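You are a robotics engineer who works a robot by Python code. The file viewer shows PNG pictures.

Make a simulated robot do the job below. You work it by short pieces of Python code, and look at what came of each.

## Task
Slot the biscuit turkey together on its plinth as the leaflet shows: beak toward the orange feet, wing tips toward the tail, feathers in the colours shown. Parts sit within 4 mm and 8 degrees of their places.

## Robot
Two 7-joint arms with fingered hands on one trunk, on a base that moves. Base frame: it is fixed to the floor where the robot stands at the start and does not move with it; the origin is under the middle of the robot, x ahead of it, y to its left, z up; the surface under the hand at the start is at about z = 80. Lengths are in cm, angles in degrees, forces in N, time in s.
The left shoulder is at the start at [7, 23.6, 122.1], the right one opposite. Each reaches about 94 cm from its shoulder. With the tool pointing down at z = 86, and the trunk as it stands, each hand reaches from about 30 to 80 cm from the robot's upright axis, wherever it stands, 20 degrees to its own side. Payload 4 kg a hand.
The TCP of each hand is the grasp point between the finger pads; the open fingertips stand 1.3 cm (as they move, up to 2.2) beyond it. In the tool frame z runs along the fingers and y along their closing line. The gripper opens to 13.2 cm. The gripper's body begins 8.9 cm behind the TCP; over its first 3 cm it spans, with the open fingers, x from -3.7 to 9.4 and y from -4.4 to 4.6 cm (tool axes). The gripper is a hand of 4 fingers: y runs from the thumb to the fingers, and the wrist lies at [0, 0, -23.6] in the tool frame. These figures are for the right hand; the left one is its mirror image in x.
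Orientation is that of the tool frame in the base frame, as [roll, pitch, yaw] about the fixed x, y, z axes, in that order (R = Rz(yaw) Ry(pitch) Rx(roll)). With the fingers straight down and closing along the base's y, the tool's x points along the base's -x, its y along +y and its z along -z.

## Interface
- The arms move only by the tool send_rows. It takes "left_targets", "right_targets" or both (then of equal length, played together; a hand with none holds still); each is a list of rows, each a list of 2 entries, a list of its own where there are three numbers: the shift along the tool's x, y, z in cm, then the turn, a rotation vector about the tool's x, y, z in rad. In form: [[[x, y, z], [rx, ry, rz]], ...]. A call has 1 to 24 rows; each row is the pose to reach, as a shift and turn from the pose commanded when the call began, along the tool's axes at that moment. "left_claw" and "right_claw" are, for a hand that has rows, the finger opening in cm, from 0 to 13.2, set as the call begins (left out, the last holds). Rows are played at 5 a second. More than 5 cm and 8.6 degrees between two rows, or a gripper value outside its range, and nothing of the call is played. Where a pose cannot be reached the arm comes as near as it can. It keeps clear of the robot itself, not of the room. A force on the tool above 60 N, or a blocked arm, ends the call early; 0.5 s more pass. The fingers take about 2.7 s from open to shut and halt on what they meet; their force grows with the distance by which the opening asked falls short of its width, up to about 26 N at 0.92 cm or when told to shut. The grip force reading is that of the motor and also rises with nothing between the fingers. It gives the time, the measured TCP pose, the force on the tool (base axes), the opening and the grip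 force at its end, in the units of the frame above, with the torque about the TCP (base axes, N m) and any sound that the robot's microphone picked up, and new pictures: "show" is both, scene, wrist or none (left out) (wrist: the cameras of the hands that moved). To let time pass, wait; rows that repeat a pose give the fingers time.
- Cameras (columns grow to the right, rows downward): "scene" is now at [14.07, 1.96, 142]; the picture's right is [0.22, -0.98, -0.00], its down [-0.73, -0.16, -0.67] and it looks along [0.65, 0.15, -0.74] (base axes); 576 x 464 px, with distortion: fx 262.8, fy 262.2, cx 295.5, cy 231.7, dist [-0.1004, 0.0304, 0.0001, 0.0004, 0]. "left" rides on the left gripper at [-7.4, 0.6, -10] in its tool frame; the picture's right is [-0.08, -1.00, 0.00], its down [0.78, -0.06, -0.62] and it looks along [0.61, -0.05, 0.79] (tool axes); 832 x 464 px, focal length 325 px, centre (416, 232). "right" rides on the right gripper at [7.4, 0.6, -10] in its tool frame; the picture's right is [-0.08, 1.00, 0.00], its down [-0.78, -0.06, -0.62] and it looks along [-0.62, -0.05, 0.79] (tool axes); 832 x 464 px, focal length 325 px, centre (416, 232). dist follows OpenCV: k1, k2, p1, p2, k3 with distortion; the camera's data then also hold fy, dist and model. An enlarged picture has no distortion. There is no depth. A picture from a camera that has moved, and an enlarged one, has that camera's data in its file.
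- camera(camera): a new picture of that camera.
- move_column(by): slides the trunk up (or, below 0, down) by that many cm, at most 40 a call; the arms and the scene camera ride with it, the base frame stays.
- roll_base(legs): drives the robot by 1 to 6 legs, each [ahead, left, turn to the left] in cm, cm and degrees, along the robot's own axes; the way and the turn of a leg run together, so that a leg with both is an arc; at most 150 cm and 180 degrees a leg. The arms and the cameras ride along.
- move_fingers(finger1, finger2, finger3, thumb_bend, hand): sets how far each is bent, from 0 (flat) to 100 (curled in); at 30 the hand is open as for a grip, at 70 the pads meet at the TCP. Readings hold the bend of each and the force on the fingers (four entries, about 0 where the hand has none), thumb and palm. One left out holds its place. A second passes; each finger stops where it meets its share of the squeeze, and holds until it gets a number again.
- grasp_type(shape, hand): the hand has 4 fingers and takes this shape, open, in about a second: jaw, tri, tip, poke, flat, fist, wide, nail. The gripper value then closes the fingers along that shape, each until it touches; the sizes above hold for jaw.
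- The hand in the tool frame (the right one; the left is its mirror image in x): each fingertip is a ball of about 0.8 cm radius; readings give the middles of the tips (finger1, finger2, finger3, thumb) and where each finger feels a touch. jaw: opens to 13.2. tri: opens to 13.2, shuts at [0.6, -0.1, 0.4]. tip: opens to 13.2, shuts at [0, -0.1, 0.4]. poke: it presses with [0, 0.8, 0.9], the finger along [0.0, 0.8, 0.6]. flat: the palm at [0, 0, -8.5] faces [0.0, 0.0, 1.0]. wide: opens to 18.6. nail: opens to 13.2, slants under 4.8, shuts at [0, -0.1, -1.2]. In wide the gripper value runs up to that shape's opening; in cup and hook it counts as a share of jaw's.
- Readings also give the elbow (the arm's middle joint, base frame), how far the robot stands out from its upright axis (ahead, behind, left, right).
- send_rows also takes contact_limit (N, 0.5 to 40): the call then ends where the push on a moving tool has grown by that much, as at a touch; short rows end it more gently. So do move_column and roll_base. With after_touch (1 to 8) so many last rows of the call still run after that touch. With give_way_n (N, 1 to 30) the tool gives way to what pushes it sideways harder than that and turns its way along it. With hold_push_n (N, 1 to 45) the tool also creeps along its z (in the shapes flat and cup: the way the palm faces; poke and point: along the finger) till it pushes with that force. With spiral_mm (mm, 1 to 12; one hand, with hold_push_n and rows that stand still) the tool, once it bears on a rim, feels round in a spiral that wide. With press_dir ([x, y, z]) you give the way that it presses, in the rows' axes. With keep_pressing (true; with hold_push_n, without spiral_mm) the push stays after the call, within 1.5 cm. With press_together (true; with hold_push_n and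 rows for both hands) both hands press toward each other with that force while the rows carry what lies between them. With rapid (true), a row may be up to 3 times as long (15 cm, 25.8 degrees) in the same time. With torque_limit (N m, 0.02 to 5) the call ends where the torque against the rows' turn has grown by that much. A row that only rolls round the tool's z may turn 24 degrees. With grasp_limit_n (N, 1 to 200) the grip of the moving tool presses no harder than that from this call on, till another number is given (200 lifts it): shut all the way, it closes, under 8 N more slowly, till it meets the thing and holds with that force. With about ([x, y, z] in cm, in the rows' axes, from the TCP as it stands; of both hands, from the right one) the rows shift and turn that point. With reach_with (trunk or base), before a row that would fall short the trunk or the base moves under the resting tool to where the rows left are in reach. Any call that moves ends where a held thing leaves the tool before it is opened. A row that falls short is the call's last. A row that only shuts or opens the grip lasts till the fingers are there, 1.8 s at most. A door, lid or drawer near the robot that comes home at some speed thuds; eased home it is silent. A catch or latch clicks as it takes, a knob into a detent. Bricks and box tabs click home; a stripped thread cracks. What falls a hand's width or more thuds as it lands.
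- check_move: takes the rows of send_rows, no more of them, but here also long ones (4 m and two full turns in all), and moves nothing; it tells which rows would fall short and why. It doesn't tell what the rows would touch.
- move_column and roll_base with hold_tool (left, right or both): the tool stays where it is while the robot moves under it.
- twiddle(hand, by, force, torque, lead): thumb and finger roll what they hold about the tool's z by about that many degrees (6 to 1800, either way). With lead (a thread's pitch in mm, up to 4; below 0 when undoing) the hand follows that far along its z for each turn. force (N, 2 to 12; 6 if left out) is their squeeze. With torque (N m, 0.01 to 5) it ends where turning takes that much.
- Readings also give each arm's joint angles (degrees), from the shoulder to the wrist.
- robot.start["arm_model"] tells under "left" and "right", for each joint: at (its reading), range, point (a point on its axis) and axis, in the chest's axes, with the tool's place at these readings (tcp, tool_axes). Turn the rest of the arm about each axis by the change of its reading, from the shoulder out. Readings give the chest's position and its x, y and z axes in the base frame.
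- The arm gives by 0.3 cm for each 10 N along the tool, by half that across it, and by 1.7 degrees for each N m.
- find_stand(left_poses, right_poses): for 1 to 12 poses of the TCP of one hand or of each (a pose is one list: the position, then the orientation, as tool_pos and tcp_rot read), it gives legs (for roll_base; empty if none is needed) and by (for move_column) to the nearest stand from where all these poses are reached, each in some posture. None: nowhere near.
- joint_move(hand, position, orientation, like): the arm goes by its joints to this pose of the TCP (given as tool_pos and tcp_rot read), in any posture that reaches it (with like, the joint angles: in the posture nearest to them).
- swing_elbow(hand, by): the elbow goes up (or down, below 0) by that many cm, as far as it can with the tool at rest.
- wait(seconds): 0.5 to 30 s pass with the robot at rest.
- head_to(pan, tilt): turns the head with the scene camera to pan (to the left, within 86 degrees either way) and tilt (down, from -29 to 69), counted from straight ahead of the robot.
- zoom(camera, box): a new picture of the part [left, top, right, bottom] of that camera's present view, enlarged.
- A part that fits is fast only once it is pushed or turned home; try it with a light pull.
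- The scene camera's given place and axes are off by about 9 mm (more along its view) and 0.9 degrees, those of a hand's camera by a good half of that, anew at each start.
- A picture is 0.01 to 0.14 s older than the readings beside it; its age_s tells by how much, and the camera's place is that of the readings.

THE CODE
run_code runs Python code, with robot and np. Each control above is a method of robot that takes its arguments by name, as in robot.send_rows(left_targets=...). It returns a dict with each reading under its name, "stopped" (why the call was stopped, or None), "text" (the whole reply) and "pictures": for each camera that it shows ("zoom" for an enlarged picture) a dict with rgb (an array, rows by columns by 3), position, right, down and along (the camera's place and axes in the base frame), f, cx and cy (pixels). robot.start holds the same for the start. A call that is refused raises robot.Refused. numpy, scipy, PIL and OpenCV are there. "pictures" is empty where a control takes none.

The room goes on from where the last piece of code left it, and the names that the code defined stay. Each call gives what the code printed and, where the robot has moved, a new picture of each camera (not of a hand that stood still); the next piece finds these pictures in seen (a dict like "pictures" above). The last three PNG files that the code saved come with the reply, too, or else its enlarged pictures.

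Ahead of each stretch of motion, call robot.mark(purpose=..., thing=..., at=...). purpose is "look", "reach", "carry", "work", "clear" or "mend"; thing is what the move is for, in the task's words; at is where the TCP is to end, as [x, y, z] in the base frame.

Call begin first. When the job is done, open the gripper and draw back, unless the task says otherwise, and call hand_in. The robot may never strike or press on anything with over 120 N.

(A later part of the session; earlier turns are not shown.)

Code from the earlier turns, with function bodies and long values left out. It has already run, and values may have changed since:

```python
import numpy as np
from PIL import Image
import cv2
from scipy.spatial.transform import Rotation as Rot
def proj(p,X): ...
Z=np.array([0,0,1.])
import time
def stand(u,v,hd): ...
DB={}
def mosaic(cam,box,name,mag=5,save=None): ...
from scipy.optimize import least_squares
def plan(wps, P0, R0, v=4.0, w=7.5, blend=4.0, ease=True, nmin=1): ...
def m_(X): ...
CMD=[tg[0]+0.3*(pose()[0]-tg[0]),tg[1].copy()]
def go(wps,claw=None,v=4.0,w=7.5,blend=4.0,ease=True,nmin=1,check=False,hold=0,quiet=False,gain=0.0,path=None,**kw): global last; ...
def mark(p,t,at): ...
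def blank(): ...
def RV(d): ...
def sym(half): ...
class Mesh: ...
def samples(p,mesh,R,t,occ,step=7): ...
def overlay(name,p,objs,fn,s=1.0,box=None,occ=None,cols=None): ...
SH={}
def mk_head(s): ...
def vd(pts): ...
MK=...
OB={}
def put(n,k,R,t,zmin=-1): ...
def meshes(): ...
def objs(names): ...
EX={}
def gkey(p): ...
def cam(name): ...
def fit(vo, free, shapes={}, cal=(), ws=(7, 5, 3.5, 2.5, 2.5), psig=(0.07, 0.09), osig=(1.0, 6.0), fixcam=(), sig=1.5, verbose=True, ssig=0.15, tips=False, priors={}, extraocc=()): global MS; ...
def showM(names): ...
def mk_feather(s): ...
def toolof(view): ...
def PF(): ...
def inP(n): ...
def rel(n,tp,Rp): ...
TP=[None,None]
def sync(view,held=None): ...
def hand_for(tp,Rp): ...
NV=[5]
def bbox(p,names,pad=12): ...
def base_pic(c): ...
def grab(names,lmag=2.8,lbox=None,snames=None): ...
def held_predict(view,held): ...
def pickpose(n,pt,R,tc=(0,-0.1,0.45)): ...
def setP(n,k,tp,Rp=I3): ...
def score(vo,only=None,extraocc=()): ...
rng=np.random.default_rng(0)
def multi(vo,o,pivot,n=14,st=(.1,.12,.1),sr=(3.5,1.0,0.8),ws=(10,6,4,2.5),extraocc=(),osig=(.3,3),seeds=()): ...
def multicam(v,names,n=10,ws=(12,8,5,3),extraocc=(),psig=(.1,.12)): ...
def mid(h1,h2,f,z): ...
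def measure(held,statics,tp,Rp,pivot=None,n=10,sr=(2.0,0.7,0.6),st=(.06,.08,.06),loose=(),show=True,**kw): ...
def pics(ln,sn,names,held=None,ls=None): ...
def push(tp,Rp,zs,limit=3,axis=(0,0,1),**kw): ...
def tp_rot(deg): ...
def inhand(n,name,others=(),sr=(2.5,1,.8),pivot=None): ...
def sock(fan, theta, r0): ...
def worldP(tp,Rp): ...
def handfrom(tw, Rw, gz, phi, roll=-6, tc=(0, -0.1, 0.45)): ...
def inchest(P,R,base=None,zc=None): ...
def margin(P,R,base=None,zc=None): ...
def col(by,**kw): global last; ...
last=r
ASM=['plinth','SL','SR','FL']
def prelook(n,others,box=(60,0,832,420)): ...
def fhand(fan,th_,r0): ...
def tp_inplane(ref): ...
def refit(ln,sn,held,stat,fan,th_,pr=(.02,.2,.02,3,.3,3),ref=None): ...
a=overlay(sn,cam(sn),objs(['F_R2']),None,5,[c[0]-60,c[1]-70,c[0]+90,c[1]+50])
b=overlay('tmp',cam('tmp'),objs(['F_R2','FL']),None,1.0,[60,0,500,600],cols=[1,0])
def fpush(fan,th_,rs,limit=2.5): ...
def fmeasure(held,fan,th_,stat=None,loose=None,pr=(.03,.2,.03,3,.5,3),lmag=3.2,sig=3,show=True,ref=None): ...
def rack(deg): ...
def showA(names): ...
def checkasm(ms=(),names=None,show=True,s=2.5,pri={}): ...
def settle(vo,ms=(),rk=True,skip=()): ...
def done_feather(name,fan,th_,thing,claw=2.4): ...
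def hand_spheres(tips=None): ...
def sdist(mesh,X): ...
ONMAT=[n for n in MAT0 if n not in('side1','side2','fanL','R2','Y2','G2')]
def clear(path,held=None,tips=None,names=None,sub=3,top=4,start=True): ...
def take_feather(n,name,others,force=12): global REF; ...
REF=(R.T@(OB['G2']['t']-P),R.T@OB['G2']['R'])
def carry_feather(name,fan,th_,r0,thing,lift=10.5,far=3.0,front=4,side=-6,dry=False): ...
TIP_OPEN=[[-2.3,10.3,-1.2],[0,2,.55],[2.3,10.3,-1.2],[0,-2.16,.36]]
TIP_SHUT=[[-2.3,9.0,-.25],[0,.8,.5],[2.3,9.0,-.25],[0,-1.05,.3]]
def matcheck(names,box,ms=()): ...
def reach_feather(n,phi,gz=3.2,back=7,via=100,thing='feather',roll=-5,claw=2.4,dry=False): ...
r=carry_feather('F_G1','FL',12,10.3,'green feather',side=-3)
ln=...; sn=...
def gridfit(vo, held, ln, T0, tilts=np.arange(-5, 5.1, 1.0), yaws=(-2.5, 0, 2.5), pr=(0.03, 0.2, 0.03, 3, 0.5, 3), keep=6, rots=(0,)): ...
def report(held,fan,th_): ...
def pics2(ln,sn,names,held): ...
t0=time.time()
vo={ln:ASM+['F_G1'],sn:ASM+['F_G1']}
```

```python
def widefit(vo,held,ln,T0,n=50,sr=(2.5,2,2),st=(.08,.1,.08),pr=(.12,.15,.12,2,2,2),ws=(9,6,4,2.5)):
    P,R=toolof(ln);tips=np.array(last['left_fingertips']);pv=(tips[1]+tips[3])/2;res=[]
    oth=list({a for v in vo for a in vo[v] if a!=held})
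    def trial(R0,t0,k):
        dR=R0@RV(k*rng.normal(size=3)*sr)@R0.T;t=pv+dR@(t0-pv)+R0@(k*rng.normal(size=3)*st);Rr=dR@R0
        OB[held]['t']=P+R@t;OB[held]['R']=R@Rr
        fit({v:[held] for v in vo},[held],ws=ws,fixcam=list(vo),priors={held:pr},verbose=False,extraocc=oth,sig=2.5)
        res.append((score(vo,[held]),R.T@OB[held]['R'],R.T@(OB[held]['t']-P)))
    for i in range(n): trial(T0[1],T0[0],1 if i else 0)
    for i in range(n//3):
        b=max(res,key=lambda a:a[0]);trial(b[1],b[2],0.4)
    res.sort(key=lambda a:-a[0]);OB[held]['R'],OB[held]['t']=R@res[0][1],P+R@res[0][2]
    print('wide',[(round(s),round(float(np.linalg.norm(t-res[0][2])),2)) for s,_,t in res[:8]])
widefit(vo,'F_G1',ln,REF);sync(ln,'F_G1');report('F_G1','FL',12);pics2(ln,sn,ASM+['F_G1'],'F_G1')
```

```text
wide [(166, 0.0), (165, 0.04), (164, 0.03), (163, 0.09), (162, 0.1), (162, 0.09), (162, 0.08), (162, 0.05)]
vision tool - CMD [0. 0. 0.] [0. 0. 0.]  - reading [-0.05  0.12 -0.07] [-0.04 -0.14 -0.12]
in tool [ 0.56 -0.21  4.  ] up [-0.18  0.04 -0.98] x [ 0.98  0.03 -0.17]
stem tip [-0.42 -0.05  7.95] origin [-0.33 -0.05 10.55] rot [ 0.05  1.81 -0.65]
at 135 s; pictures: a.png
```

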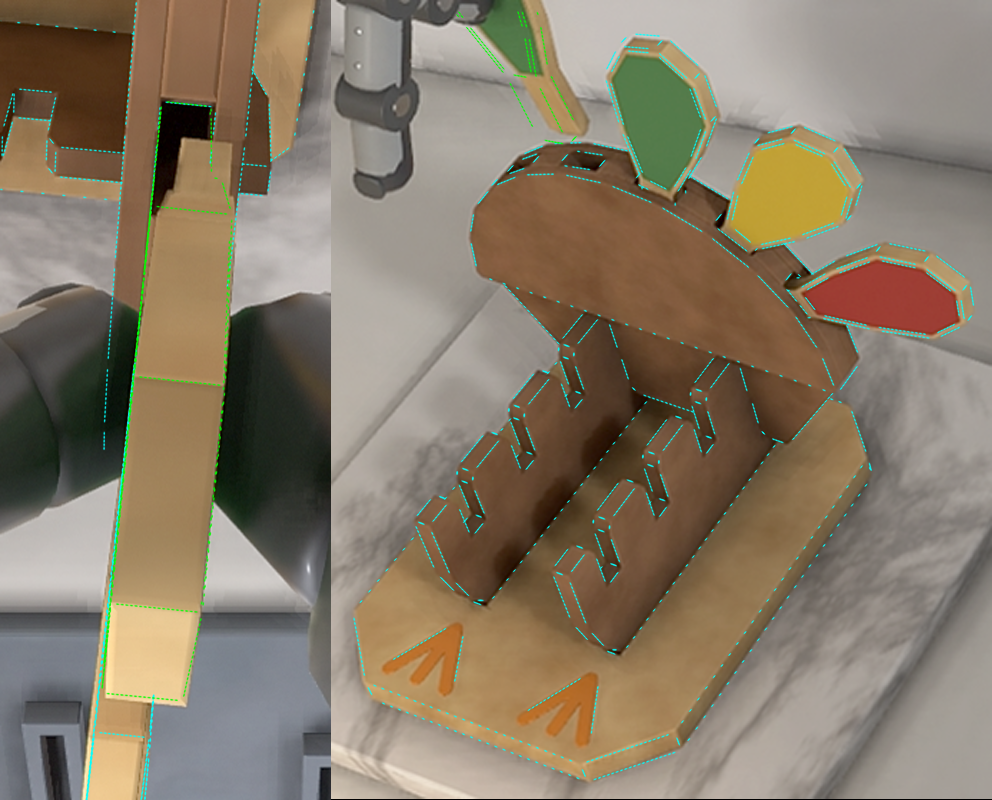

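```python
def static_mask(v,stat,rad=2):
    p=cam(v);m=np.zeros(DB[v]['rgb'].shape[:2],np.uint8);occ=objs(stat)
    for me,R,t in occ:
        I,J,Sx,q,T=samples(p,me,R,t,occ,step=3)
        if not len(I): continue
        uv=proj(p,me.V@R.T+t);L=np.linalg.norm(uv[J]-uv[I],axis=1)/np.bincount(I*10000+J).clip(1)[I*10000+J] if False else np.maximum(3,np.linalg.norm(uv[J]-uv[I],axis=1)/25)
        for a,tt,l in zip(q,T,L): cv2.line(m,tuple(np.round(a-tt*l*.6).astype(int)),tuple(np.round(a+tt*l*.6).astype(int)),1,2*rad+1 if p['cam']!='scene' else 2)
    return m>0
class Masked:
    def __init__(s,views,stat): s.v=views;s.s=stat
    def __enter__(s):
        for v in s.v: DB[v]['mask']=static_mask(v,s.s)
    def __exit__(s,*a):
        for v in s.v: DB[v].pop('mask',None)
def grab(names,lmag=2.8,lbox=None,snames=None):
    NV[0]+=1;k=NV[0];ln,sn='l%d'%k,'s%d'%k
    if lbox is None: lbox=bbox(base_pic('left'),names);lbox[3]=min(lbox[3],400)
    mosaic('left',lbox,ln,lmag)
    b=bbox(base_pic('scene'),snames or names,3);cx,cy=(b[0]+b[2])/2,(b[1]+b[3])/2;hw=max(48,(b[2]-b[0])/2);hh=max(38.6,(b[3]-b[1])/2)
    mosaic('scene',[cx-hw,cy-hh,cx+hw-0.1,cy+hh-0.1],sn,6);EX[gkey(DB[ln])]=np.zeros(6)
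    return ln,sn
ex_keep=EX[gkey(DB[ln])].copy()
ln,sn=grab(ASM+['F_G1'],lmag=3.6);EX[gkey(DB[ln])]=ex_keep
vo={ln:ASM+['F_G1'],sn:ASM+['F_G1']}
with Masked([ln,sn],ASM): widefit(vo,'F_G1',ln,REF,n=60,sr=(2.5,1,2.5),st=(.04,.1,.04),pr=(.06,.15,.06,2,1,2))
sync(ln,'F_G1');report('F_G1','FL',12);pics2(ln,sn,ASM+['F_G1'],'F_G1')
```

```text
wide [(130, 0.0), (126, 0.01), (125, 0.03), (122, 0.07), (119, 0.17), (119, 0.17), (119, 0.16), (119, 0.15)]
vision tool - CMD [0. 0. 0.] [0. 0. 0.]  - reading [-0.05  0.12 -0.07] [-0.04 -0.14 -0.12]
in tool [ 0.71 -0.55  3.94] up [-0.2   0.09 -0.98] x [ 0.98 -0.   -0.2 ]
stem tip [-0.19  0.43  7.96] origin [-0.17  0.29 10.56] rot [3.01 0.39 1.33]
at 135 s; pictures: a.png
```

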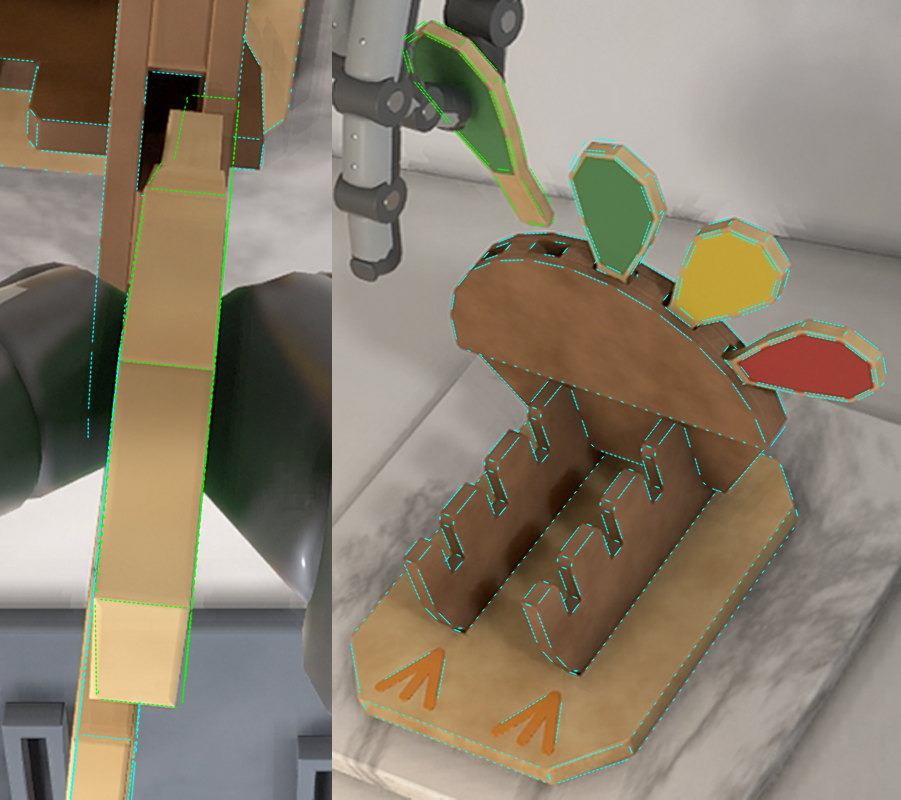

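```python
CR={}
def tipcrops(ln,sn,held,fan,th_):
    O=OB[held];sl=SH[O['k']]['sl'];X=O['t']+O['R']@np.array([0,0,-sl+.6]);ims=[]
    for v,s,hw in ((ln,4,90),(sn,10,36)):
        c=np.round(proj(cam(v),X)[0]).astype(int);box=[max(0,c[0]-hw),max(0,c[1]-hw),c[0]+hw,c[1]+hw]
        im=overlay(v,cam(v),objs([held]),None,s,box,occ=objs(ASM+[held]),cols=[1]);CR[v]=(box,s);ims.append(np.pad(im,((0,720-im.shape[0]),(0,720-im.shape[1]),(0,0))))
    Image.fromarray(np.hstack(ims)).save('b.png')
def uncrop(v,u,w,second=False):
    box,s=CR[v];return ((u-(720 if second else 0)+.5)/s-.5+box[0],(w+.5)/s-.5+box[1])
tipcrops(ln,sn,'F_G1','FL',12)
```

```text
at 135 s; pictures: b.png
```

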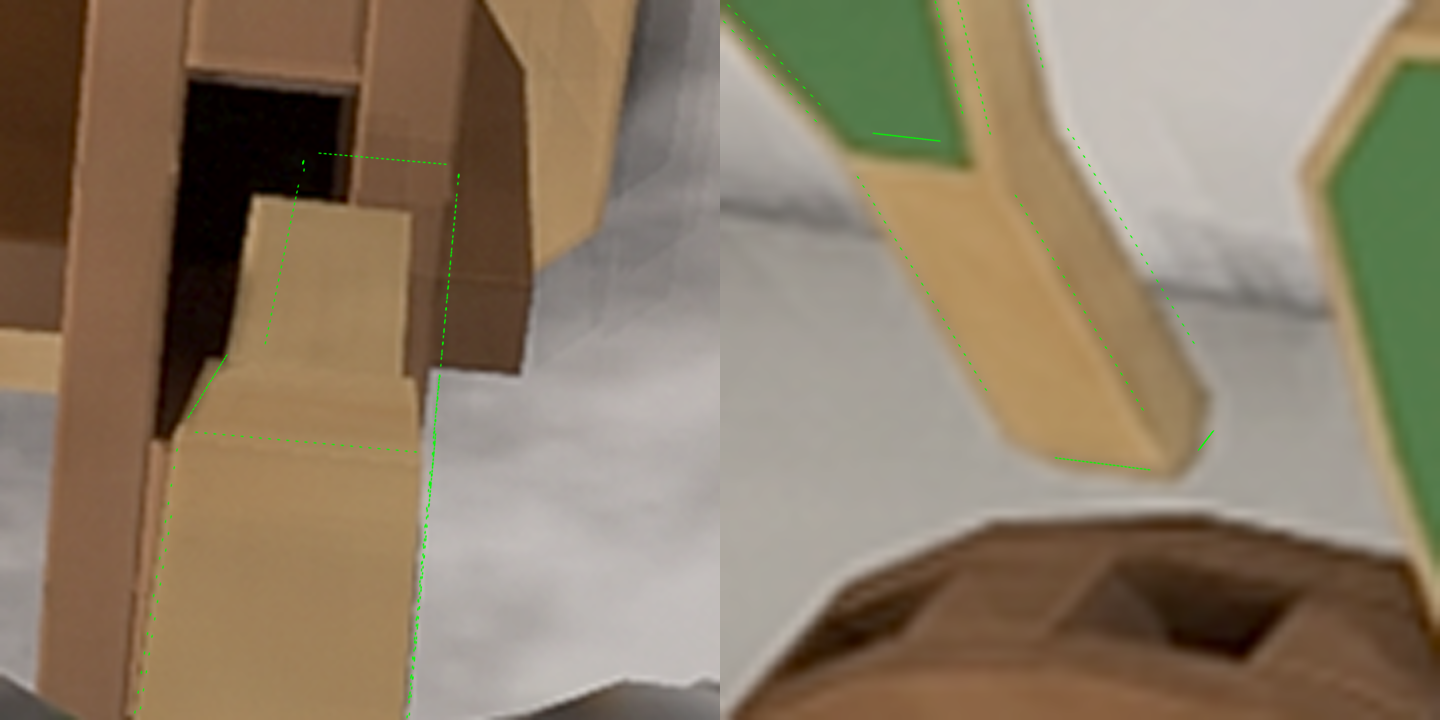

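```python
def mk_feather(s):
    m=Mesh();t=s['t']/2;zb=-s['sl']+s['cz']
    h=[(s['sw'],zb),(s['sw'],0),(s['x1'],s['z1']),(s['x2'],s['z2']),(s['x3'],s['z3']),(0,s['top'])]
    m.prism(sym(h),-t,t,cross=12)
    a,b=s['sw']-s['cx'],t-s['cx']
    m.prism(sym([(a,-s['sl']),(s['sw']-.02,zb)]),-b,b,faces=(0,0),cross=400)
    for sx in (-1,1):
        for sy in (-1,1): m.line([(sx*s['sw'],sy*t,zb),(sx*a,sy*b,-s['sl'])])
    m.line([(-a,-b,-s['sl']),(a,-b,-s['sl']),(a,b,-s['sl']),(-a,b,-s['sl'])],True)
    pp_=sym([(s['px0'],s['pz0']),(s['x1']-s['i1'],s['z1']),(s['x2']-s['i2'],s['pz2']),(s['px3'],s['pz3']),(0,s['ptop'])])
    for y in (-t-s['py'],t+s['py']): m.line([(x,y,z) for x,z in pp_],True)
    return m.done()
MK['fL']=MK['fS']=mk_feather
for k in ('fL','fS'): SH[k]['cx']=.17;SH[k]['cz']=.4
MS=meshes()
def pointfit(held,obs,ln,T0,pr=(.05,.2,.05,3,.7,3)):
    # obs: (view, model point, pixel)
    P,R=toolof(ln);R0=R@T0[1];t0=P+R@T0[0];pv=np.array([0,0,3.8 if OB[held]['k']=='fL' else 3])
    def pose_(x): Rr=R0@RV(x[3:]);return Rr,t0+R0@pv-Rr@pv+R0@x[:3]
    def f(x):
        Rr,t=pose_(x);return np.r_[np.concatenate([(proj(cam(v),Rr@np.array(m,float)+t)[0]-q)/(1.0 if DB[v]['cam']!='scene' else .6) for v,m,q in obs]),x/np.array(pr)]
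    s=least_squares(f,np.zeros(6));OB[held]['R'],OB[held]['t']=pose_(s.x);print('pointfit',s.x,np.round(s.fun[:-6],1))
sw,t_=SH['fL']['sw'],SH['fL']['t']/2
obs=[(ln,(-sw,-t_,-2.2),uncrop(ln,252,198)),(ln,(-sw,t_,-2.2),uncrop(ln,411,213)),(sn,(-sw,-t_,-2.2),uncrop(sn,1003,437,1)),(sn,(sw,t_,-2.2),uncrop(sn,1211,395,1)),(sn,(SH['fL']['px0'],-t_,SH['fL']['pz0']),uncrop(sn,972,168,1))]
pointfit('F_G1',obs,ln,REF,pr=(.08,.1,.08,3,1.5,3));report('F_G1','FL',12)
with Masked([ln,sn],ASM):
    fit({v:['F_G1'] for v in vo},['F_G1'],ws=(5,3,2.5),fixcam=list(vo),priors={'F_G1':(.06,.1,.06,1.5,1,2)},extraocc=ASM,sig=2.5);print(score(vo,['F_G1']))
sync(ln,'F_G1');report('F_G1','FL',12);pics2(ln,sn,ASM+['F_G1'],'F_G1')
```

```text
pointfit [ 0.01  0.11  0.05  0.09 -0.3   0.84] [ 0.4  0.1 -0.3  0.  -0.1  0.3 -0.3 -0.7 -0.1  1.1]
stem tip [-0.07  0.27  7.87] origin [-0.08  0.13 10.46] rot [ 3.02 -0.3   0.97]
l40 [-0.04 -0.01  0.05  0.04  0.04 -0.04] F_G1:98/0.63
s40 [-0.03  0.    0.02 -0.02 -0.02  0.03] F_G1:61/0.43
27.34467612464534
vision tool - CMD [0. 0. 0.] [0. 0. 0.]  - reading [-0.05  0.12 -0.07] [-0.04 -0.14 -0.12]
in tool [ 0.81 -0.43  3.99] up [-0.21  0.08 -0.97] x [ 0.98 -0.   -0.21]
stem tip [-0.08  0.29  7.89] origin [-0.08  0.17 10.49] rot [ 2.55 -0.08  1.41]
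at 135 s; pictures: a.png
```

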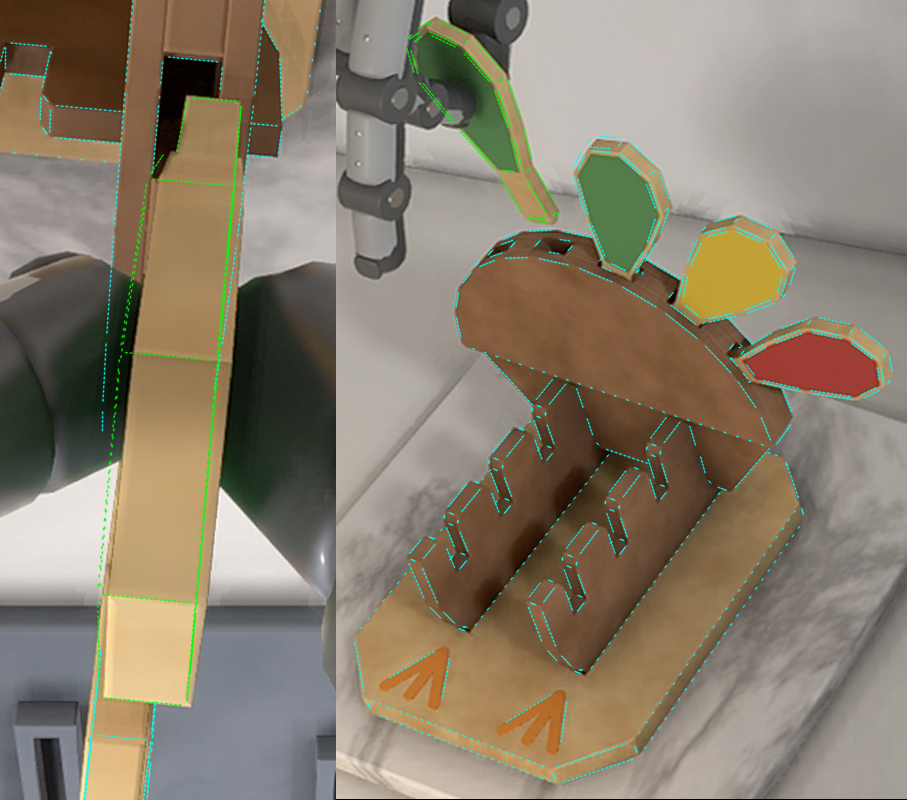

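```python
def fmeasure(held,fan,th_,stat=None,ms=(),pr=(.06,.15,.06,2,1,2),sr=(2.5,1,2.5),lmag=3.4,show=True,ref=None,n=45,rk=False):
    stat=list(stat or ASM)
    ln,sn=grab(stat+[held],lmag=lmag);held_predict(ln,held);T0=(TP[0].copy(),TP[1].copy()) if ref is None else ref
    fit({sn:['plinth']},[],ws=(6,4,3),psig=(.1,.12),extraocc=stat[1:]+[held],verbose=False)
    multicam(ln,[o for o in stat if o not in ms],n=6,extraocc=[held]+list(ms));held_predict(ln,held)
    vo={ln:stat+[held],sn:stat+[held]}
    import io,contextlib
    buf=io.StringIO()
    with contextlib.redirect_stdout(buf): settle(vo,ms,rk=rk,skip=[held])
    print('\n'.join(l for l in buf.getvalue().split('\n') if l.startswith((fan+' ','rack','SL')+tuple(ms))))
    with Masked([ln,sn],stat): widefit(vo,held,ln,T0,n=n,sr=sr,st=(.04,.1,.04),pr=pr)
    sync(ln,held);report(held,fan,th_)
    if show: pics2(ln,sn,stat+[held],held)
    else: blank()
    return ln,sn
mark('work','green feather',fhand('FL',12,7.25)[0])
r=fpush('FL',12,(10.3,10.0,9.75,9.5,9.2,8.8,8.4,8.0,7.6,7.35,7.2),limit=2.2)
ln,sn=fmeasure('F_G1','FL',12)
```

```text
t 138.6 stop None P [68.51 48.91 99.14] uv [80.91 23.24 99.14] rot [175.5, 0.4, -80.3] F [-0.3, -0.4, 0.6] T [-0.02, -0.01, 0.01] w 0.24 gf 11.8 ff [0.0, 10.7, 0.0, 0.1, 10.7, 0.0] 
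 q [96.5, 60.3, -130.1, 49.9, -69.0, 23.9, -86.5] chest z 139.91 ["left joints allow a turn about the tool's z of: [90.0, -270.0]"]
 M [80.23 25.49 99.14]  err [-0.04 -0.39  0.13] [-0.12 -0.28 -0.05]
cam l41 [ 0.06  0.12 -0.21 -0.34  0.27 -0.09] [548, 546, 546, 545, 541]
SL [ 0.09  2.59 -0.91] [0.05 0.07 0.03]
FL [ 4.25 -0.04  5.59] [ 0.6  -0.38 -0.03]
wide [(91, 0.0), (90, 0.01), (90, 0.01), (89, 0.02), (89, 0.06), (89, 0.05), (89, 0.04), (89, 0.02)]
vision tool - CMD [ 0.02 -0.35  0.08] [ 0.05  0.36 -0.01]  - reading [-0.06  0.03 -0.05] [-0.21  0.19 -0.04]
in tool [ 0.69 -0.45  3.98] up [-0.19  0.08 -0.98] x [ 0.98  0.02 -0.19]
stem tip [ 0.05 -0.06  4.67] origin [ 0.09 -0.02  7.27] rot [-0.72  0.78 -1.24]
at 139 s; pictures: scene, left, a.png
```

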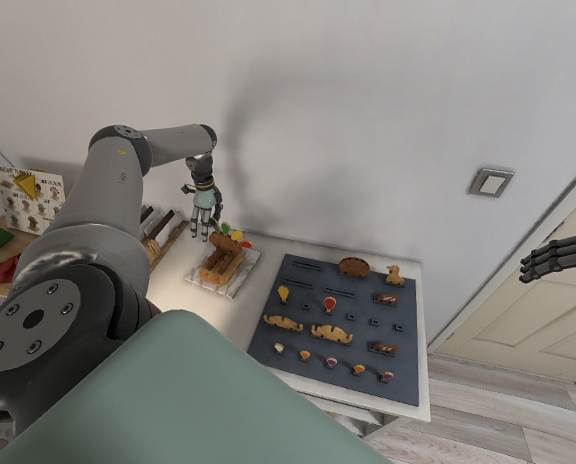

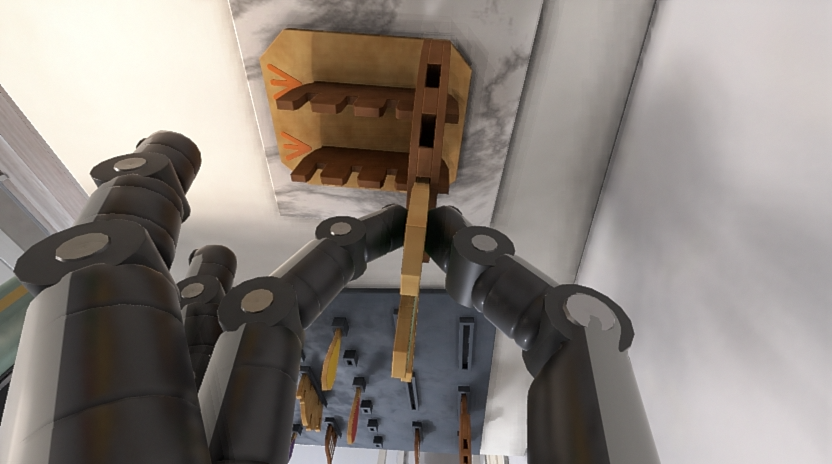

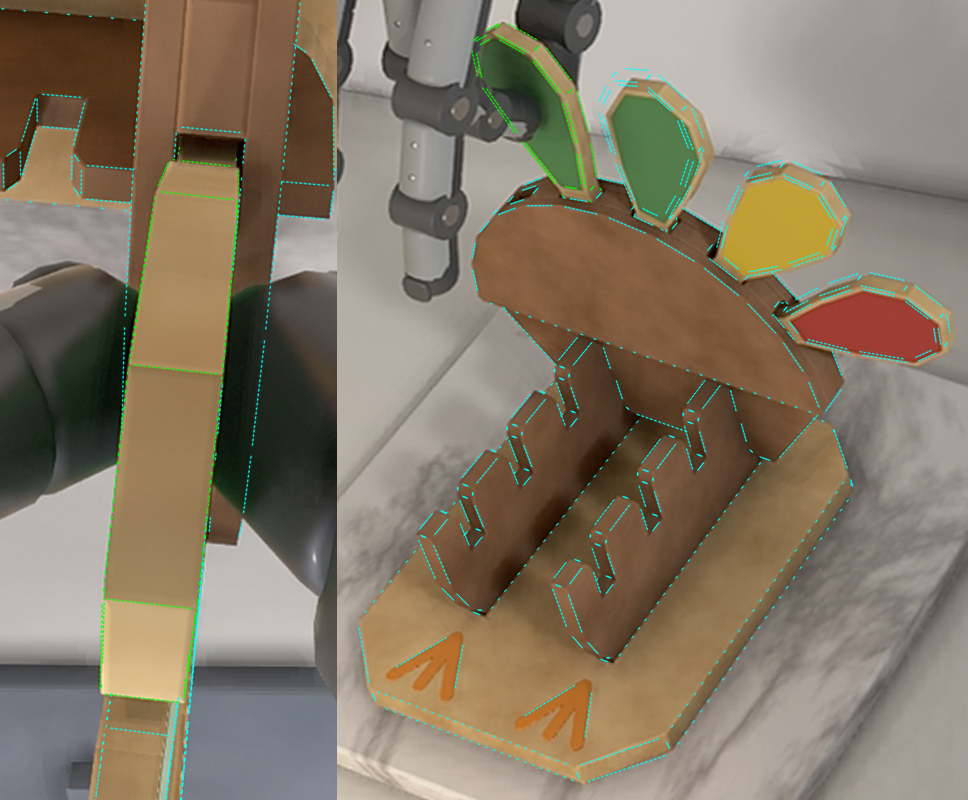

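```python
import inspect
fn=[k for k,v in globals().items() if inspect.isfunction(v)]
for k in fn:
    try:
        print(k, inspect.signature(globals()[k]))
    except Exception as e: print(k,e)
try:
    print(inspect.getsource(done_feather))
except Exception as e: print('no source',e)
print(list(last.keys()))
print(last['text'])
print(ASM, ONMAT)
```

```text
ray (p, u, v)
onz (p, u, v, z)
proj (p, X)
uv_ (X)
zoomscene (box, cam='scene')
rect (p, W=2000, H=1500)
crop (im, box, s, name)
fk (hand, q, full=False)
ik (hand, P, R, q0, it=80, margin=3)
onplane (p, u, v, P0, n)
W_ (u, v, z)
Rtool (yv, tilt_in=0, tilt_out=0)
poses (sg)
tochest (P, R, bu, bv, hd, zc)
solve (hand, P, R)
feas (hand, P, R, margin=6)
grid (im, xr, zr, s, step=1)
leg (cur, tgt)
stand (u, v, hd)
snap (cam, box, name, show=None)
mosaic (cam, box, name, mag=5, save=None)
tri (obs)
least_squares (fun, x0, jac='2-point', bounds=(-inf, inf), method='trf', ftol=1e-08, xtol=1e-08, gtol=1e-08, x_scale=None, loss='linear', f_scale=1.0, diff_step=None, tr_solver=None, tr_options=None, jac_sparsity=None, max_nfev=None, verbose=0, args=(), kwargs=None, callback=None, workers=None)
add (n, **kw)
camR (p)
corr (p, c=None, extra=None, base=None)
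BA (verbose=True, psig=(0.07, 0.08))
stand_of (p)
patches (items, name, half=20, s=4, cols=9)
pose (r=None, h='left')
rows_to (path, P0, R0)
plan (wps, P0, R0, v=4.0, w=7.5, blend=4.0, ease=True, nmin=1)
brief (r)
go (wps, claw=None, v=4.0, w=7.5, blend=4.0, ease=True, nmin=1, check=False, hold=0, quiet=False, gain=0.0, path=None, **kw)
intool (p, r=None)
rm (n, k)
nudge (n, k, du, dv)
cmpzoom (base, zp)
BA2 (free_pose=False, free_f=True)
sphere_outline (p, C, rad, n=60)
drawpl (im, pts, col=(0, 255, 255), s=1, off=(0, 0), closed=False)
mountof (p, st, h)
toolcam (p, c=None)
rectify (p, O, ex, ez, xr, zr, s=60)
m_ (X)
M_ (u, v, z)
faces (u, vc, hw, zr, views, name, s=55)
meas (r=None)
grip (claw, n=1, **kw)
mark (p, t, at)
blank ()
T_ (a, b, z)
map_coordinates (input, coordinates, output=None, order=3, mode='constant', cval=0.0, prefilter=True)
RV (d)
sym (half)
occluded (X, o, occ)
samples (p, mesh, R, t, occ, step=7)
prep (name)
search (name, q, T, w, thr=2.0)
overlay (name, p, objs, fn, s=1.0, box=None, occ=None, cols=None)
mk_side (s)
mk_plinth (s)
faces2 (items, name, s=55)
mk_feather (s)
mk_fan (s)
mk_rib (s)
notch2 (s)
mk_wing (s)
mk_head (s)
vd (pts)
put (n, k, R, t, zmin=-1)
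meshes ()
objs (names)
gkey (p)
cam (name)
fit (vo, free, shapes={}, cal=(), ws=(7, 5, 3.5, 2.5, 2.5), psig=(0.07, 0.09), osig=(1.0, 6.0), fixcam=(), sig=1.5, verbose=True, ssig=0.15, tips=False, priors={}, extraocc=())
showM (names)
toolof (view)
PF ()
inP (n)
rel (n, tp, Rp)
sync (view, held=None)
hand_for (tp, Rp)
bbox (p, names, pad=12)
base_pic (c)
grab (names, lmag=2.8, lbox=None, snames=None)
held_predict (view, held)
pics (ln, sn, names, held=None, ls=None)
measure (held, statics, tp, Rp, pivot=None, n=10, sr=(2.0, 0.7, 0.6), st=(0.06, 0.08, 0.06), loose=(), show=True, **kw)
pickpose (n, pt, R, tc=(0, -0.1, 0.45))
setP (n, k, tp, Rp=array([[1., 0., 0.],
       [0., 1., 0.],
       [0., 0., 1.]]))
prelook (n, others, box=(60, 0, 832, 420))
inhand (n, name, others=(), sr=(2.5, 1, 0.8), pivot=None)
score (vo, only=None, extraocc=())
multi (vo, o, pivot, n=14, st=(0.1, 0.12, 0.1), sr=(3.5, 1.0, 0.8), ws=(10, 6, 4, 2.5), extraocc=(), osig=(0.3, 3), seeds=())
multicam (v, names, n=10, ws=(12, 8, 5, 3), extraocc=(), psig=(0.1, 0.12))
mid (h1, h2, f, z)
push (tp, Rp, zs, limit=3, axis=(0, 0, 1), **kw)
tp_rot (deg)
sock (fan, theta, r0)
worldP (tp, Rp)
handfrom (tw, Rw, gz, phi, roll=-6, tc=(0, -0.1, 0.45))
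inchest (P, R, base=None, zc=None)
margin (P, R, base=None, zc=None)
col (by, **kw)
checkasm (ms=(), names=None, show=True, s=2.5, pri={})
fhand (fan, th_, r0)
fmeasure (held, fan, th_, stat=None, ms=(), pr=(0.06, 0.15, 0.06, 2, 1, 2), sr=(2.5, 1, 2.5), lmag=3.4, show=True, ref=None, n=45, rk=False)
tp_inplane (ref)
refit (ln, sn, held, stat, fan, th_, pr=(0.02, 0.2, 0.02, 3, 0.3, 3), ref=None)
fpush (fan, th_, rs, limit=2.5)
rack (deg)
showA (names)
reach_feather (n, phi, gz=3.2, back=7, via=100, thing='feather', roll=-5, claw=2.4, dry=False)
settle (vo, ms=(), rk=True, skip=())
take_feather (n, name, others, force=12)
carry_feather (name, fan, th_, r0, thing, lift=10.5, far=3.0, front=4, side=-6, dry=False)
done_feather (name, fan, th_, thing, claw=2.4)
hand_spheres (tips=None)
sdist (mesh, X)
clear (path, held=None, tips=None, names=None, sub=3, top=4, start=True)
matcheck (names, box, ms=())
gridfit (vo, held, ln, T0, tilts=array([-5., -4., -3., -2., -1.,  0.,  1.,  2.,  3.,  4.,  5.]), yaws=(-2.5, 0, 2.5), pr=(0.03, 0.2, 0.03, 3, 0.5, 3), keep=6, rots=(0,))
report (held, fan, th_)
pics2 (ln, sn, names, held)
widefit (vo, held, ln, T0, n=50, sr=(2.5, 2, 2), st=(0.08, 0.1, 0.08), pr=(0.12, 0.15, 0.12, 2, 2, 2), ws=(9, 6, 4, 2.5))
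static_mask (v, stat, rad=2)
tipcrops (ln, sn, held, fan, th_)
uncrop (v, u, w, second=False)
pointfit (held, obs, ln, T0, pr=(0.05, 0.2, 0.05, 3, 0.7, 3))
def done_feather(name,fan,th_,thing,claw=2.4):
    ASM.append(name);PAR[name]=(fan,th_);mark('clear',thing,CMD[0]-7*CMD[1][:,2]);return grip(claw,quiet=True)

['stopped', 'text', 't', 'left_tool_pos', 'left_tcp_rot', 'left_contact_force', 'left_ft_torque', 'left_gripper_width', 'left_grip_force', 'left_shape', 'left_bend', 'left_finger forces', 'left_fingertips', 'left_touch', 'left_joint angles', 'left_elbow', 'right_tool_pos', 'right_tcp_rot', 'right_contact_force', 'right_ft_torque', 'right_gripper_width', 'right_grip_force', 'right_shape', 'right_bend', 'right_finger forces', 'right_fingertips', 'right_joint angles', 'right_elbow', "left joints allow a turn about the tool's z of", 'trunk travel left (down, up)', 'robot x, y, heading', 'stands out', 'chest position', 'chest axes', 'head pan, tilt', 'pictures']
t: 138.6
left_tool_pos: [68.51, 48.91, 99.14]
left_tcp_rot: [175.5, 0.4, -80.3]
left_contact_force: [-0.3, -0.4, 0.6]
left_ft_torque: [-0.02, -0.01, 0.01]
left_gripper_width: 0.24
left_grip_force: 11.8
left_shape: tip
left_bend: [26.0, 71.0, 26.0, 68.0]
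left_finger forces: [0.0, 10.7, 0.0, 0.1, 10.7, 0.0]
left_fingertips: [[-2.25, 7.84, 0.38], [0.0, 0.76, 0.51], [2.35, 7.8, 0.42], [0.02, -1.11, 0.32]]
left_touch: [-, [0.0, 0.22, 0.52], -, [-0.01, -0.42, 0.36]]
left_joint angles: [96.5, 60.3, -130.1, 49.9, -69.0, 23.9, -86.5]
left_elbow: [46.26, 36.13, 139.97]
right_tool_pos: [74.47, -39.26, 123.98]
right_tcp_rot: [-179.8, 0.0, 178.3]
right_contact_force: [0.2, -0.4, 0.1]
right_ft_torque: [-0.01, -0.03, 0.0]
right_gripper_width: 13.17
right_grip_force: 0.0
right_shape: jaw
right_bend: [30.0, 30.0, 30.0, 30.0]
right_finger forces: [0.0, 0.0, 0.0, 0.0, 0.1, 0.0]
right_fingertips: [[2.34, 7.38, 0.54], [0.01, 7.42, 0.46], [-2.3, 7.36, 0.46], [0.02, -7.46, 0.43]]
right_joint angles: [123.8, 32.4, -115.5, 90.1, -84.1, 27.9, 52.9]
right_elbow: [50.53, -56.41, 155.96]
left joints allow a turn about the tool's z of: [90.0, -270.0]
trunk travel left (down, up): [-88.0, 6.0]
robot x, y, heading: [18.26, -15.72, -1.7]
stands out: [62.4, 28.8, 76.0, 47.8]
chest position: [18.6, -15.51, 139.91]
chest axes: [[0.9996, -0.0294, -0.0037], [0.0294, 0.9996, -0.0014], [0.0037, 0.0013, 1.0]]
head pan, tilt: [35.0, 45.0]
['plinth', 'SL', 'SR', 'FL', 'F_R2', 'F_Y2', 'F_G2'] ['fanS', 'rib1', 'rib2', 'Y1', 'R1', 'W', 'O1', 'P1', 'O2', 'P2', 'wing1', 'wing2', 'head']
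at 139 s; pictures: none, as the robot has not moved
```

```python
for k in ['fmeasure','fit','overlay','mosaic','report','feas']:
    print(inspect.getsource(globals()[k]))
print({k:np.round(v,2).tolist() if not isinstance(v,dict) else v for k,v in SH.items()})
a=robot.camera(camera='scene')['pictures']['scene'];b=robot.camera(camera='left')['pictures']['left']
Image.fromarray(np.hstack([a['rgb'],b['rgb']])).save('a.png')
```

```text
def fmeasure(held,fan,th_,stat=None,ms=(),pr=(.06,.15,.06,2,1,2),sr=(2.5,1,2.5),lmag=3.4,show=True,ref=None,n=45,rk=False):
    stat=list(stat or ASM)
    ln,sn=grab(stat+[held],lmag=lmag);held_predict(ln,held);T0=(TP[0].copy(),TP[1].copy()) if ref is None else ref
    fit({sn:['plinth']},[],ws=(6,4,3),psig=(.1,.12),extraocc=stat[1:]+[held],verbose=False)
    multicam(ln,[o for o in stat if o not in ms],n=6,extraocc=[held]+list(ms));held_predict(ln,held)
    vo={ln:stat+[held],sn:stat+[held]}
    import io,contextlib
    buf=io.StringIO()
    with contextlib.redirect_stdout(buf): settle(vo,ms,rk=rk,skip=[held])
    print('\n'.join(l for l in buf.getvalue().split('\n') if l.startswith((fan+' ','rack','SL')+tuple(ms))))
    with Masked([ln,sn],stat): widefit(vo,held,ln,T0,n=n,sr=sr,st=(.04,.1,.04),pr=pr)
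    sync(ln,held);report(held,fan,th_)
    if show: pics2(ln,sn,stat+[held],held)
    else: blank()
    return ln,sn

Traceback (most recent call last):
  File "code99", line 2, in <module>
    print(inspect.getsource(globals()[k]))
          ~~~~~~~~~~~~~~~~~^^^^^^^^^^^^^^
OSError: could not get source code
at 139 s; pictures: none, as the robot has not moved
```

```python
print(SH)
a=robot.camera(camera='scene')['pictures']['scene'];b=robot.camera(camera='left')['pictures']['left']
Image.fromarray(np.hstack([a['rgb'],b['rgb']])).save('a.png')
sn=checkasm(ms=['F_G2','F_Y2','F_R2'],names=ASM+['F_G1'])
```

```text
{'side': {'pitch': 2.7945979569047865, 'sw': 0.8122785475570155, 'top': 6.136995921668053, 'sd': 2.183731067298388, 'chx': 0.20118272820085867, 'chz': 0.4069762493049585, 'x0': 4.909557954946651, 'x1': 4.941948440196978, 'z1': 0.9797675275026289, 'x2': 5.474647701269192, 'z2': 1.7016916178292496, 'hw': 5.8883639454801235, 'z3': 3.384423563968865, 't': 0.6008283162426378}, 'plinth': {'front': -8.969083010653225, 'back': 6.814302715557898, 'hw': 6.1984046318295976, 'ch': 2.1091796711037945, 'ch2': 1.7762901632614883, 'h': 1.0051954794089324, 'sp': 2.5986263285492743, 'sl': 5.048901426607062, 'w0': 0.35453507983625376, 'fb': 0.24925163465632055, 'fb2': 1.2835997210381562}, 'fL': {'t': 0.579829263746608, 'sw': 0.6021183699388836, 'cx': 0.17, 'cz': 0.4, 'sl': 2.6, 'x1': 1.3031195495406223, 'z1': 2.120055801749157, 'x2': 1.8031333847722404, 'z2': 4.396917102540501, 'x3': 1.2617371096464487, 'z3': 6.075043606544507, 'top': 6.772682996932827, 'px0': 0.4833569592998571, 'pz0': 0.1614199820925045, 'i1': 0.16995964823076382, 'i2': 0.16957102348052905, 'pz2': 4.377100941421548, 'px3': 1.1273377315332176, 'pz3': 5.963043023149833, 'ptop': 6.587612730785613, 'py': 0.004307690178214377},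 'fS': {'t': 0.5599447285819145, 'sw': 0.5114668704802099, 'cx': 0.17, 'cz': 0.4, 'sl': 2.2, 'x1': 0.9781320686329827, 'z1': 1.304045457407786, 'x2': 1.3536165408631995, 'z2': 2.8164118072522997, 'x3': 0.9406675620918828, 'z3': 3.931127830347393, 'top': 4.383624444222332, 'px0': 0.38567451880075543, 'pz0': 0.14196240747166156, 'i1': 0.17159296412006275, 'i2': 0.17316092019934523, 'pz2': 2.798502649707732, 'px3': 0.8139536157370679, 'pz3': 3.805915622325282, 'ptop': 4.195580967743958, 'py': 0.01295268278416568}, 'fanL': {'R': 6.976393905739288, 'T': 1.5056973876059445, 't': 0.698948001612554, 'n': 6, 'a0': 90, 'dx': 0, 'zb': -0.17711391757744646, 'sp': 2.593357943425263, 'nw': 0.7066478804511614, 'bot': -4.6, 'nz': -2.595790022033771, 'chx': 0.2, 'chz': 0.35, 'xb': 4.006668338085475, 'xt': 6.862033835052067, 'da': 23.83734948643346, 'Rs': 6.924518569055676, 'kw': 0.7654528360681921, 'kt': 0.34663067069275183}, 'fanS': {'R': 5.5761782585571105, 'T': 1.5015679283694625, 't': 0.6912958415356065, 'n': 5, 'a0': 90, 'dx': 0, 'zb': 0.23447690655976694, 'sp': 2.5900126288132546, 'nw': 0.7017829257434774, 'bot': -4.2, 'nz': -2.1824614905493824, 'chx': 0.2, 'chz': 0.35, 'xb': 3.9918356961607193, 'xt': 5.664520852383123, 'da': 23.936961412183106, 'Rs': 5.538656656664466, 'kw': 0.6720366010488366, 'kt': 0.3405221943986636}, 'rib': {'t': 0.70322133577052, 'sp': 2.595423757212734, 'nw': 0.7043360263149315, 'nz': 2.2187418561814667, 'bx': 0.2, 'bz': 0.35, 'x0': 4.6, 'x1': 5.471322299150844, 'z1': 1.1607243785168213, 'hw': 6.092674327617745, 'z2': 2.828772311225967, 'H': 5.016676054390109, 'ws': 4.791269731764112, 'tw': 0.7114504721580134, 'chx': 0.19578101838001463, 'chz': 0.40476032710070853, 'wz': 3.2230595375690765, 'x3': 3.794103703740506, 'x4': 2.599848857317935, 'z4': 6.208234844232192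, 'x5': 1.1953583236655563, 'top': 6.820817893242022, 'hz': 4.822411235751592}, 'wing': {'t': 0.588027703842123, 'sp': 1.4022246589265235, 'nw': 0.7973654183611114, 'nz': 2.034346864143566, 'bx': 0.2, 'bz': 0.35, 's0': 2.4114154695582206, 'sd': 0.6983526704696336, 'sr': 0.9055568332447635, 'sh': 0.3289101093714261, 'sx0': -1.2243656327577204, 'sx1': 2.5400486857085967, 'x0': 2.3582811411429465, 'z0': 0.018058755901390104, 'x1': 3.0780736440591725, 'z1': 1.6755583802074872, 'x2': 3.2111217649089063, 'z2': 6.205319782811811, 'x3': 1.418167278146754, 'z3': 5.413028248502038, 'x4': -0.9957781642455313, 'z4': 4.819402806332329, 'x5': -2.5834107932848718, 'z5': 3.675706036010384, 'x6': -3.11197770151771, 'z6': 1.8521906023759966, 'x7': -2.51355731782671, 'z7': -0.004369114415388439}, 'head': {'t': 0.5976960480375781, 'sp': 1.402138243781702, 'nw': 0.7808015072942297, 'nz': 2.022477351679552, 'bx': 0.2, 'bz': 0.35, 'x0': 2.7002837413528304, 'z0': 5.180184250419939e-05, 'x1': 2.68602643686809, 'z1': 3.2356105032822584, 'x2': 1.3167159035839688, 'z2': 4.894482116071871, 'x3': -0.19646291105279645, 'z3': 5.766959344758263, 'x4': -0.6076211762006275, 'z4': 9.533987724944295, 'x5': -1.5151201726101093, 'z5': 10.393051976292808, 'x6': -2.763984686981719, 'z6': 10.293763359430681, 'x7': -3.4563515281312966, 'z7': 9.455472172524175, 'x8': -4.809129780083737, 'z8': 8.693924028174711, 'x9': -3.2931624304411455, 'z9': 8.196463636819185, 'x10': -3.5065079842804363, 'z10': 6.614063152177987, 'x11': -2.751620148944497, 'z11': 6.1867592244277745, 'x12': -3.2640860539104253, 'z12': 4.241631623841723, 'x13': -3.2538233618742503, 'z13': 2.5199542399277868, 'x14': -3.035047962705526, 'z14': 0.9022039882128298, 'x15': -2.9, 'z15': 0.0}}
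rack -0.1
multi F_G2 [(36, np.float64(0.0)), (36, np.float64(0.03)), (36, np.float64(0.06)), (36, np.float64(0.06)), (36, np.float64(0.12)), (35, np.float64(0.04))]
multi F_Y2 [(29, np.float64(0.0)), (29, np.float64(0.06)), (29, np.float64(0.04)), (28, np.float64(0.08)), (28, np.float64(0.03)), (28, np.float64(0.15))]
multi F_R2 [(36, np.float64(0.0)), (36, np.float64(0.18)), (36, np.float64(0.15)), (35, np.float64(0.22)), (35, np.float64(0.19)), (35, np.float64(0.18))]
SL [ 0.08  2.59 -0.91] [0.13 0.03 0.04]
SR [ 0.07 -2.56 -0.92] [1.21 0.   0.28]
FL [ 4.24 -0.06  5.59] [ 0.73 -0.15 -0.04]
F_R2 in socket [ 0.02 -0.18  7.43] [0.81 3.13 0.69]
F_Y2 in socket [ 0.11 -0.07  7.26] [-0.29  3.65 -0.18]
F_G2 in socket [ 0.12 -0.11  7.23] [ 1.07  3.6  -1.57]
at 139 s; pictures: a.png, b.png
```

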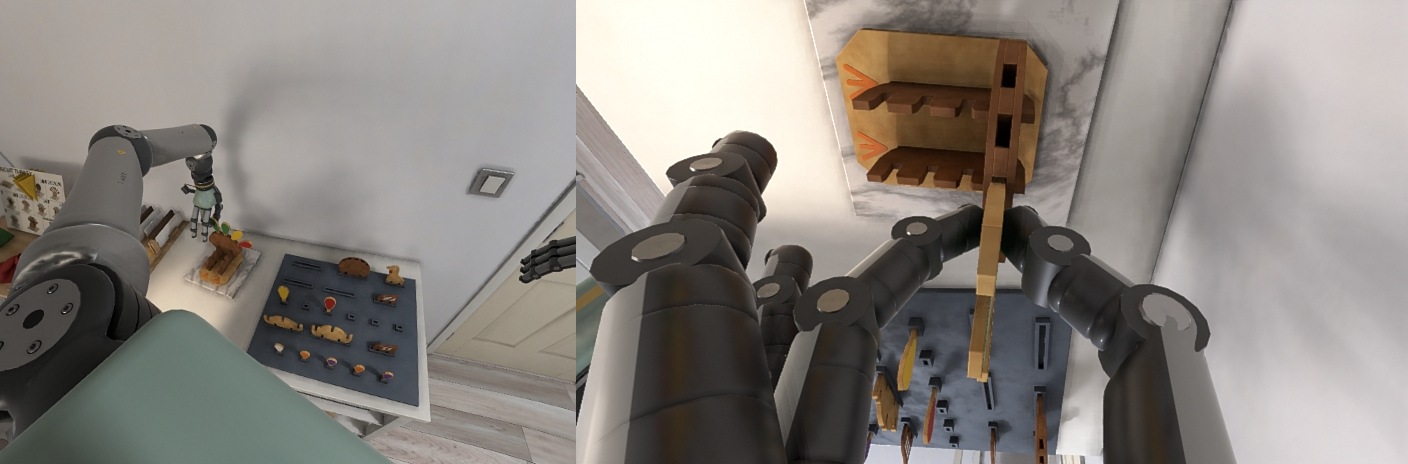

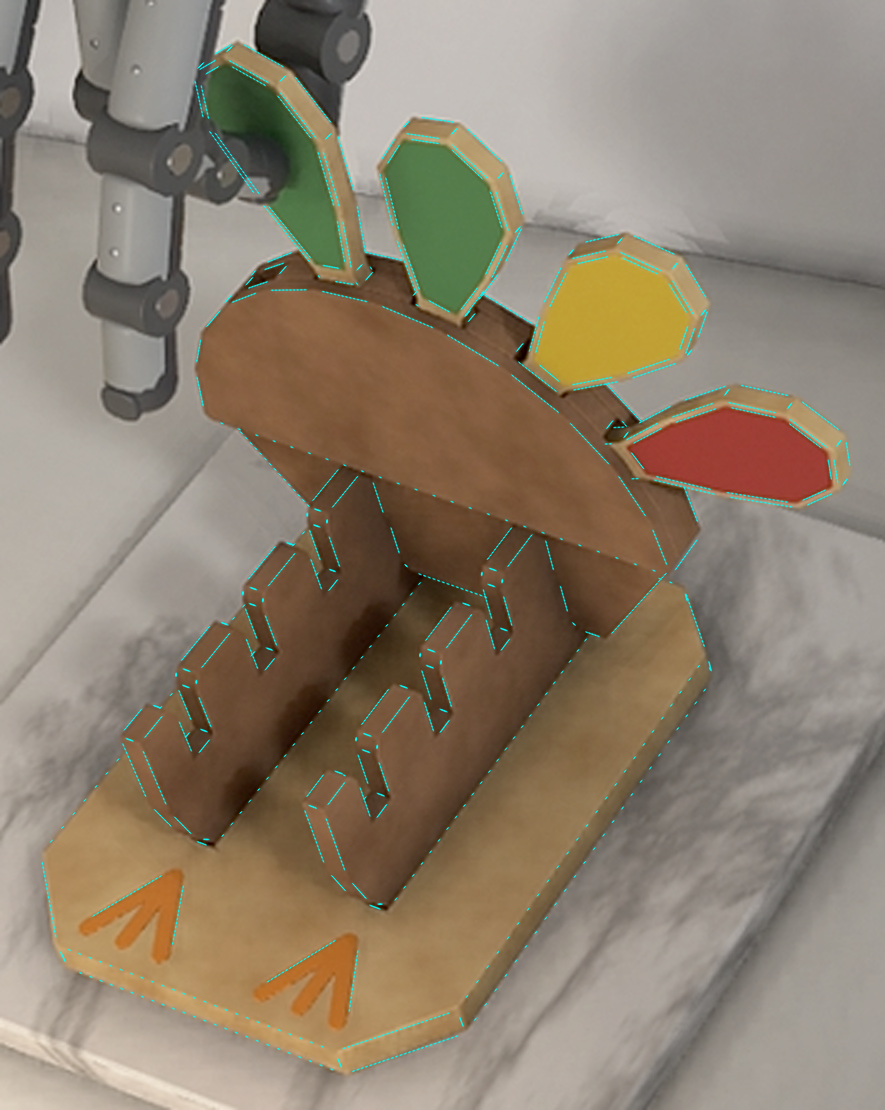

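```python
showM(['R1','Y1','fanS','W','O1','P1','O2','P2','rib1','rib2','wing1','wing2','head'])
cur=last['robot x, y, heading']
for phi in (-10,-15,-20,-25,-30,-35):
    g=handfrom(OB['R1']['t'],OB['R1']['R'],3.4,phi,roll=-5)
    up=(g[0]+10*Z,g[1])
    row=[phi,margin(*g),margin(*up)]
    for st in [(13,-5,-32),(13,0,-32),(13,-10,-28)]:
        r=[]
        for r0 in (13.3,7.2):
            tw,Rw=worldP(*sock('FL',60,r0));h=handfrom(tw,Rw,3.4,phi,roll=-5)
            r.append(margin(*h,base=stand(*st),zc=140))
        row.append(r)
    print(row)
for phi in (-10,-15,-22,-30):
    row=[phi]
    for st in [(13,-5,-32),(13,0,-32),(13,-10,-28)]:
        g=handfrom(OB['Y1']['t'],OB['Y1']['R'],3.4,phi,roll=-5);up=(g[0]+10*Z,g[1])
        r=[margin(*g,base=stand(*st),zc=140),margin(*up,base=stand(*st),zc=140)]
        for r0 in (13.3,7.2):
            tw,Rw=worldP(*sock('FL',36,r0));h=handfrom(tw,Rw,3.4,phi,roll=-5)
            r.append(margin(*h,base=stand(*st),zc=140))
        row.append(r)
    print(row)
```

```text
R1 [ 66.72 -18.55  83.7 ] [-2.57  0.27  0.06]
Y1 [66.73 -3.36 83.73] [-1.9   0.08 -0.25]
fanS [ 83.58 -24.33  85.35] [ 0.01 -0.03 -0.05]
W [50.19 -7.14 83.32] [0.2 0.  0.4]
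O1 [ 50.17 -14.72  83.32] [-0.02  0.04  0.2 ]
P1 [ 50.17 -22.33  83.31] [ 0.1  -0.1   0.23]
O2 [ 50.16 -29.92  83.3 ] [ 0.13 -0.04 -0.23]
P2 [ 50.15 -37.52  83.29] [ 0.07 -0.1  -0.39]
rib1 [58.17 -5.86 80.89] [ 0.05 -0.01 -0.07]
rib2 [ 58.1  -20.79  80.87] [-8.49  0.38 -0.05]
wing1 [ 75.1  -36.51  80.88] [-0.01  0.05  0.26]
wing2 [ 58.17 -36.53  80.84] [ 0.3  -0.31  0.09]
head [ 83.57 -39.51  80.91] [ 0.04  0.27 -0.02]
[-10, 15, 15, [0, 0], [0, 15], [0, 0]]
[-15, 15, 15, [0, 0], [0, 15], [0, 0]]
[-20, 10, 10, [0, 15], [15, 15], [0, 0]]
[-25, 10, 10, [15, 15], [10, 15], [0, 0]]
[-30, 6, 6, [6, 15], [15, 15], [0, 10]]
[-35, 0, 3, [6, 15], [15, 15], [6, 10]]
[-10, [15, 15, 10, 15], [15, 15, 10, 15], [15, 15, 0, 15]]
[-15, [15, 15, 10, 15], [15, 15, 10, 15], [15, 10, 6, 15]]
[-22, [15, 10, 10, 15], [10, 10, 10, 15], [15, 10, 10, 15]]
[-30, [10, 6, 10, 15], [6, 6, 10, 15], [10, 6, 10, 15]]
at 139 s; pictures: none, as the robot has not moved
```

```python
done_feather('F_G1','FL',12,'green feather')
r=reach_feather('R1',-26,gz=3.4,via=104,thing='red feather')
```

```text
clear: ['F_G1 0.77 f4.0@0.0', 'R1 0.77 f4.0@15.7', 'rib2 1.38 f3.0@17.0', 'F_G2 2.69 f4.0@0.0']
clear: ['rib2 -0.12 f3.0@0.0', 'rib1 5.69 f1.0@0.0', 'P1 6.63 f3.0@0.0', 'O1 7.26 f1.0@0.0']
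18 every row is in reach

NOT MOVED
at 140 s; pictures: scene, left
```

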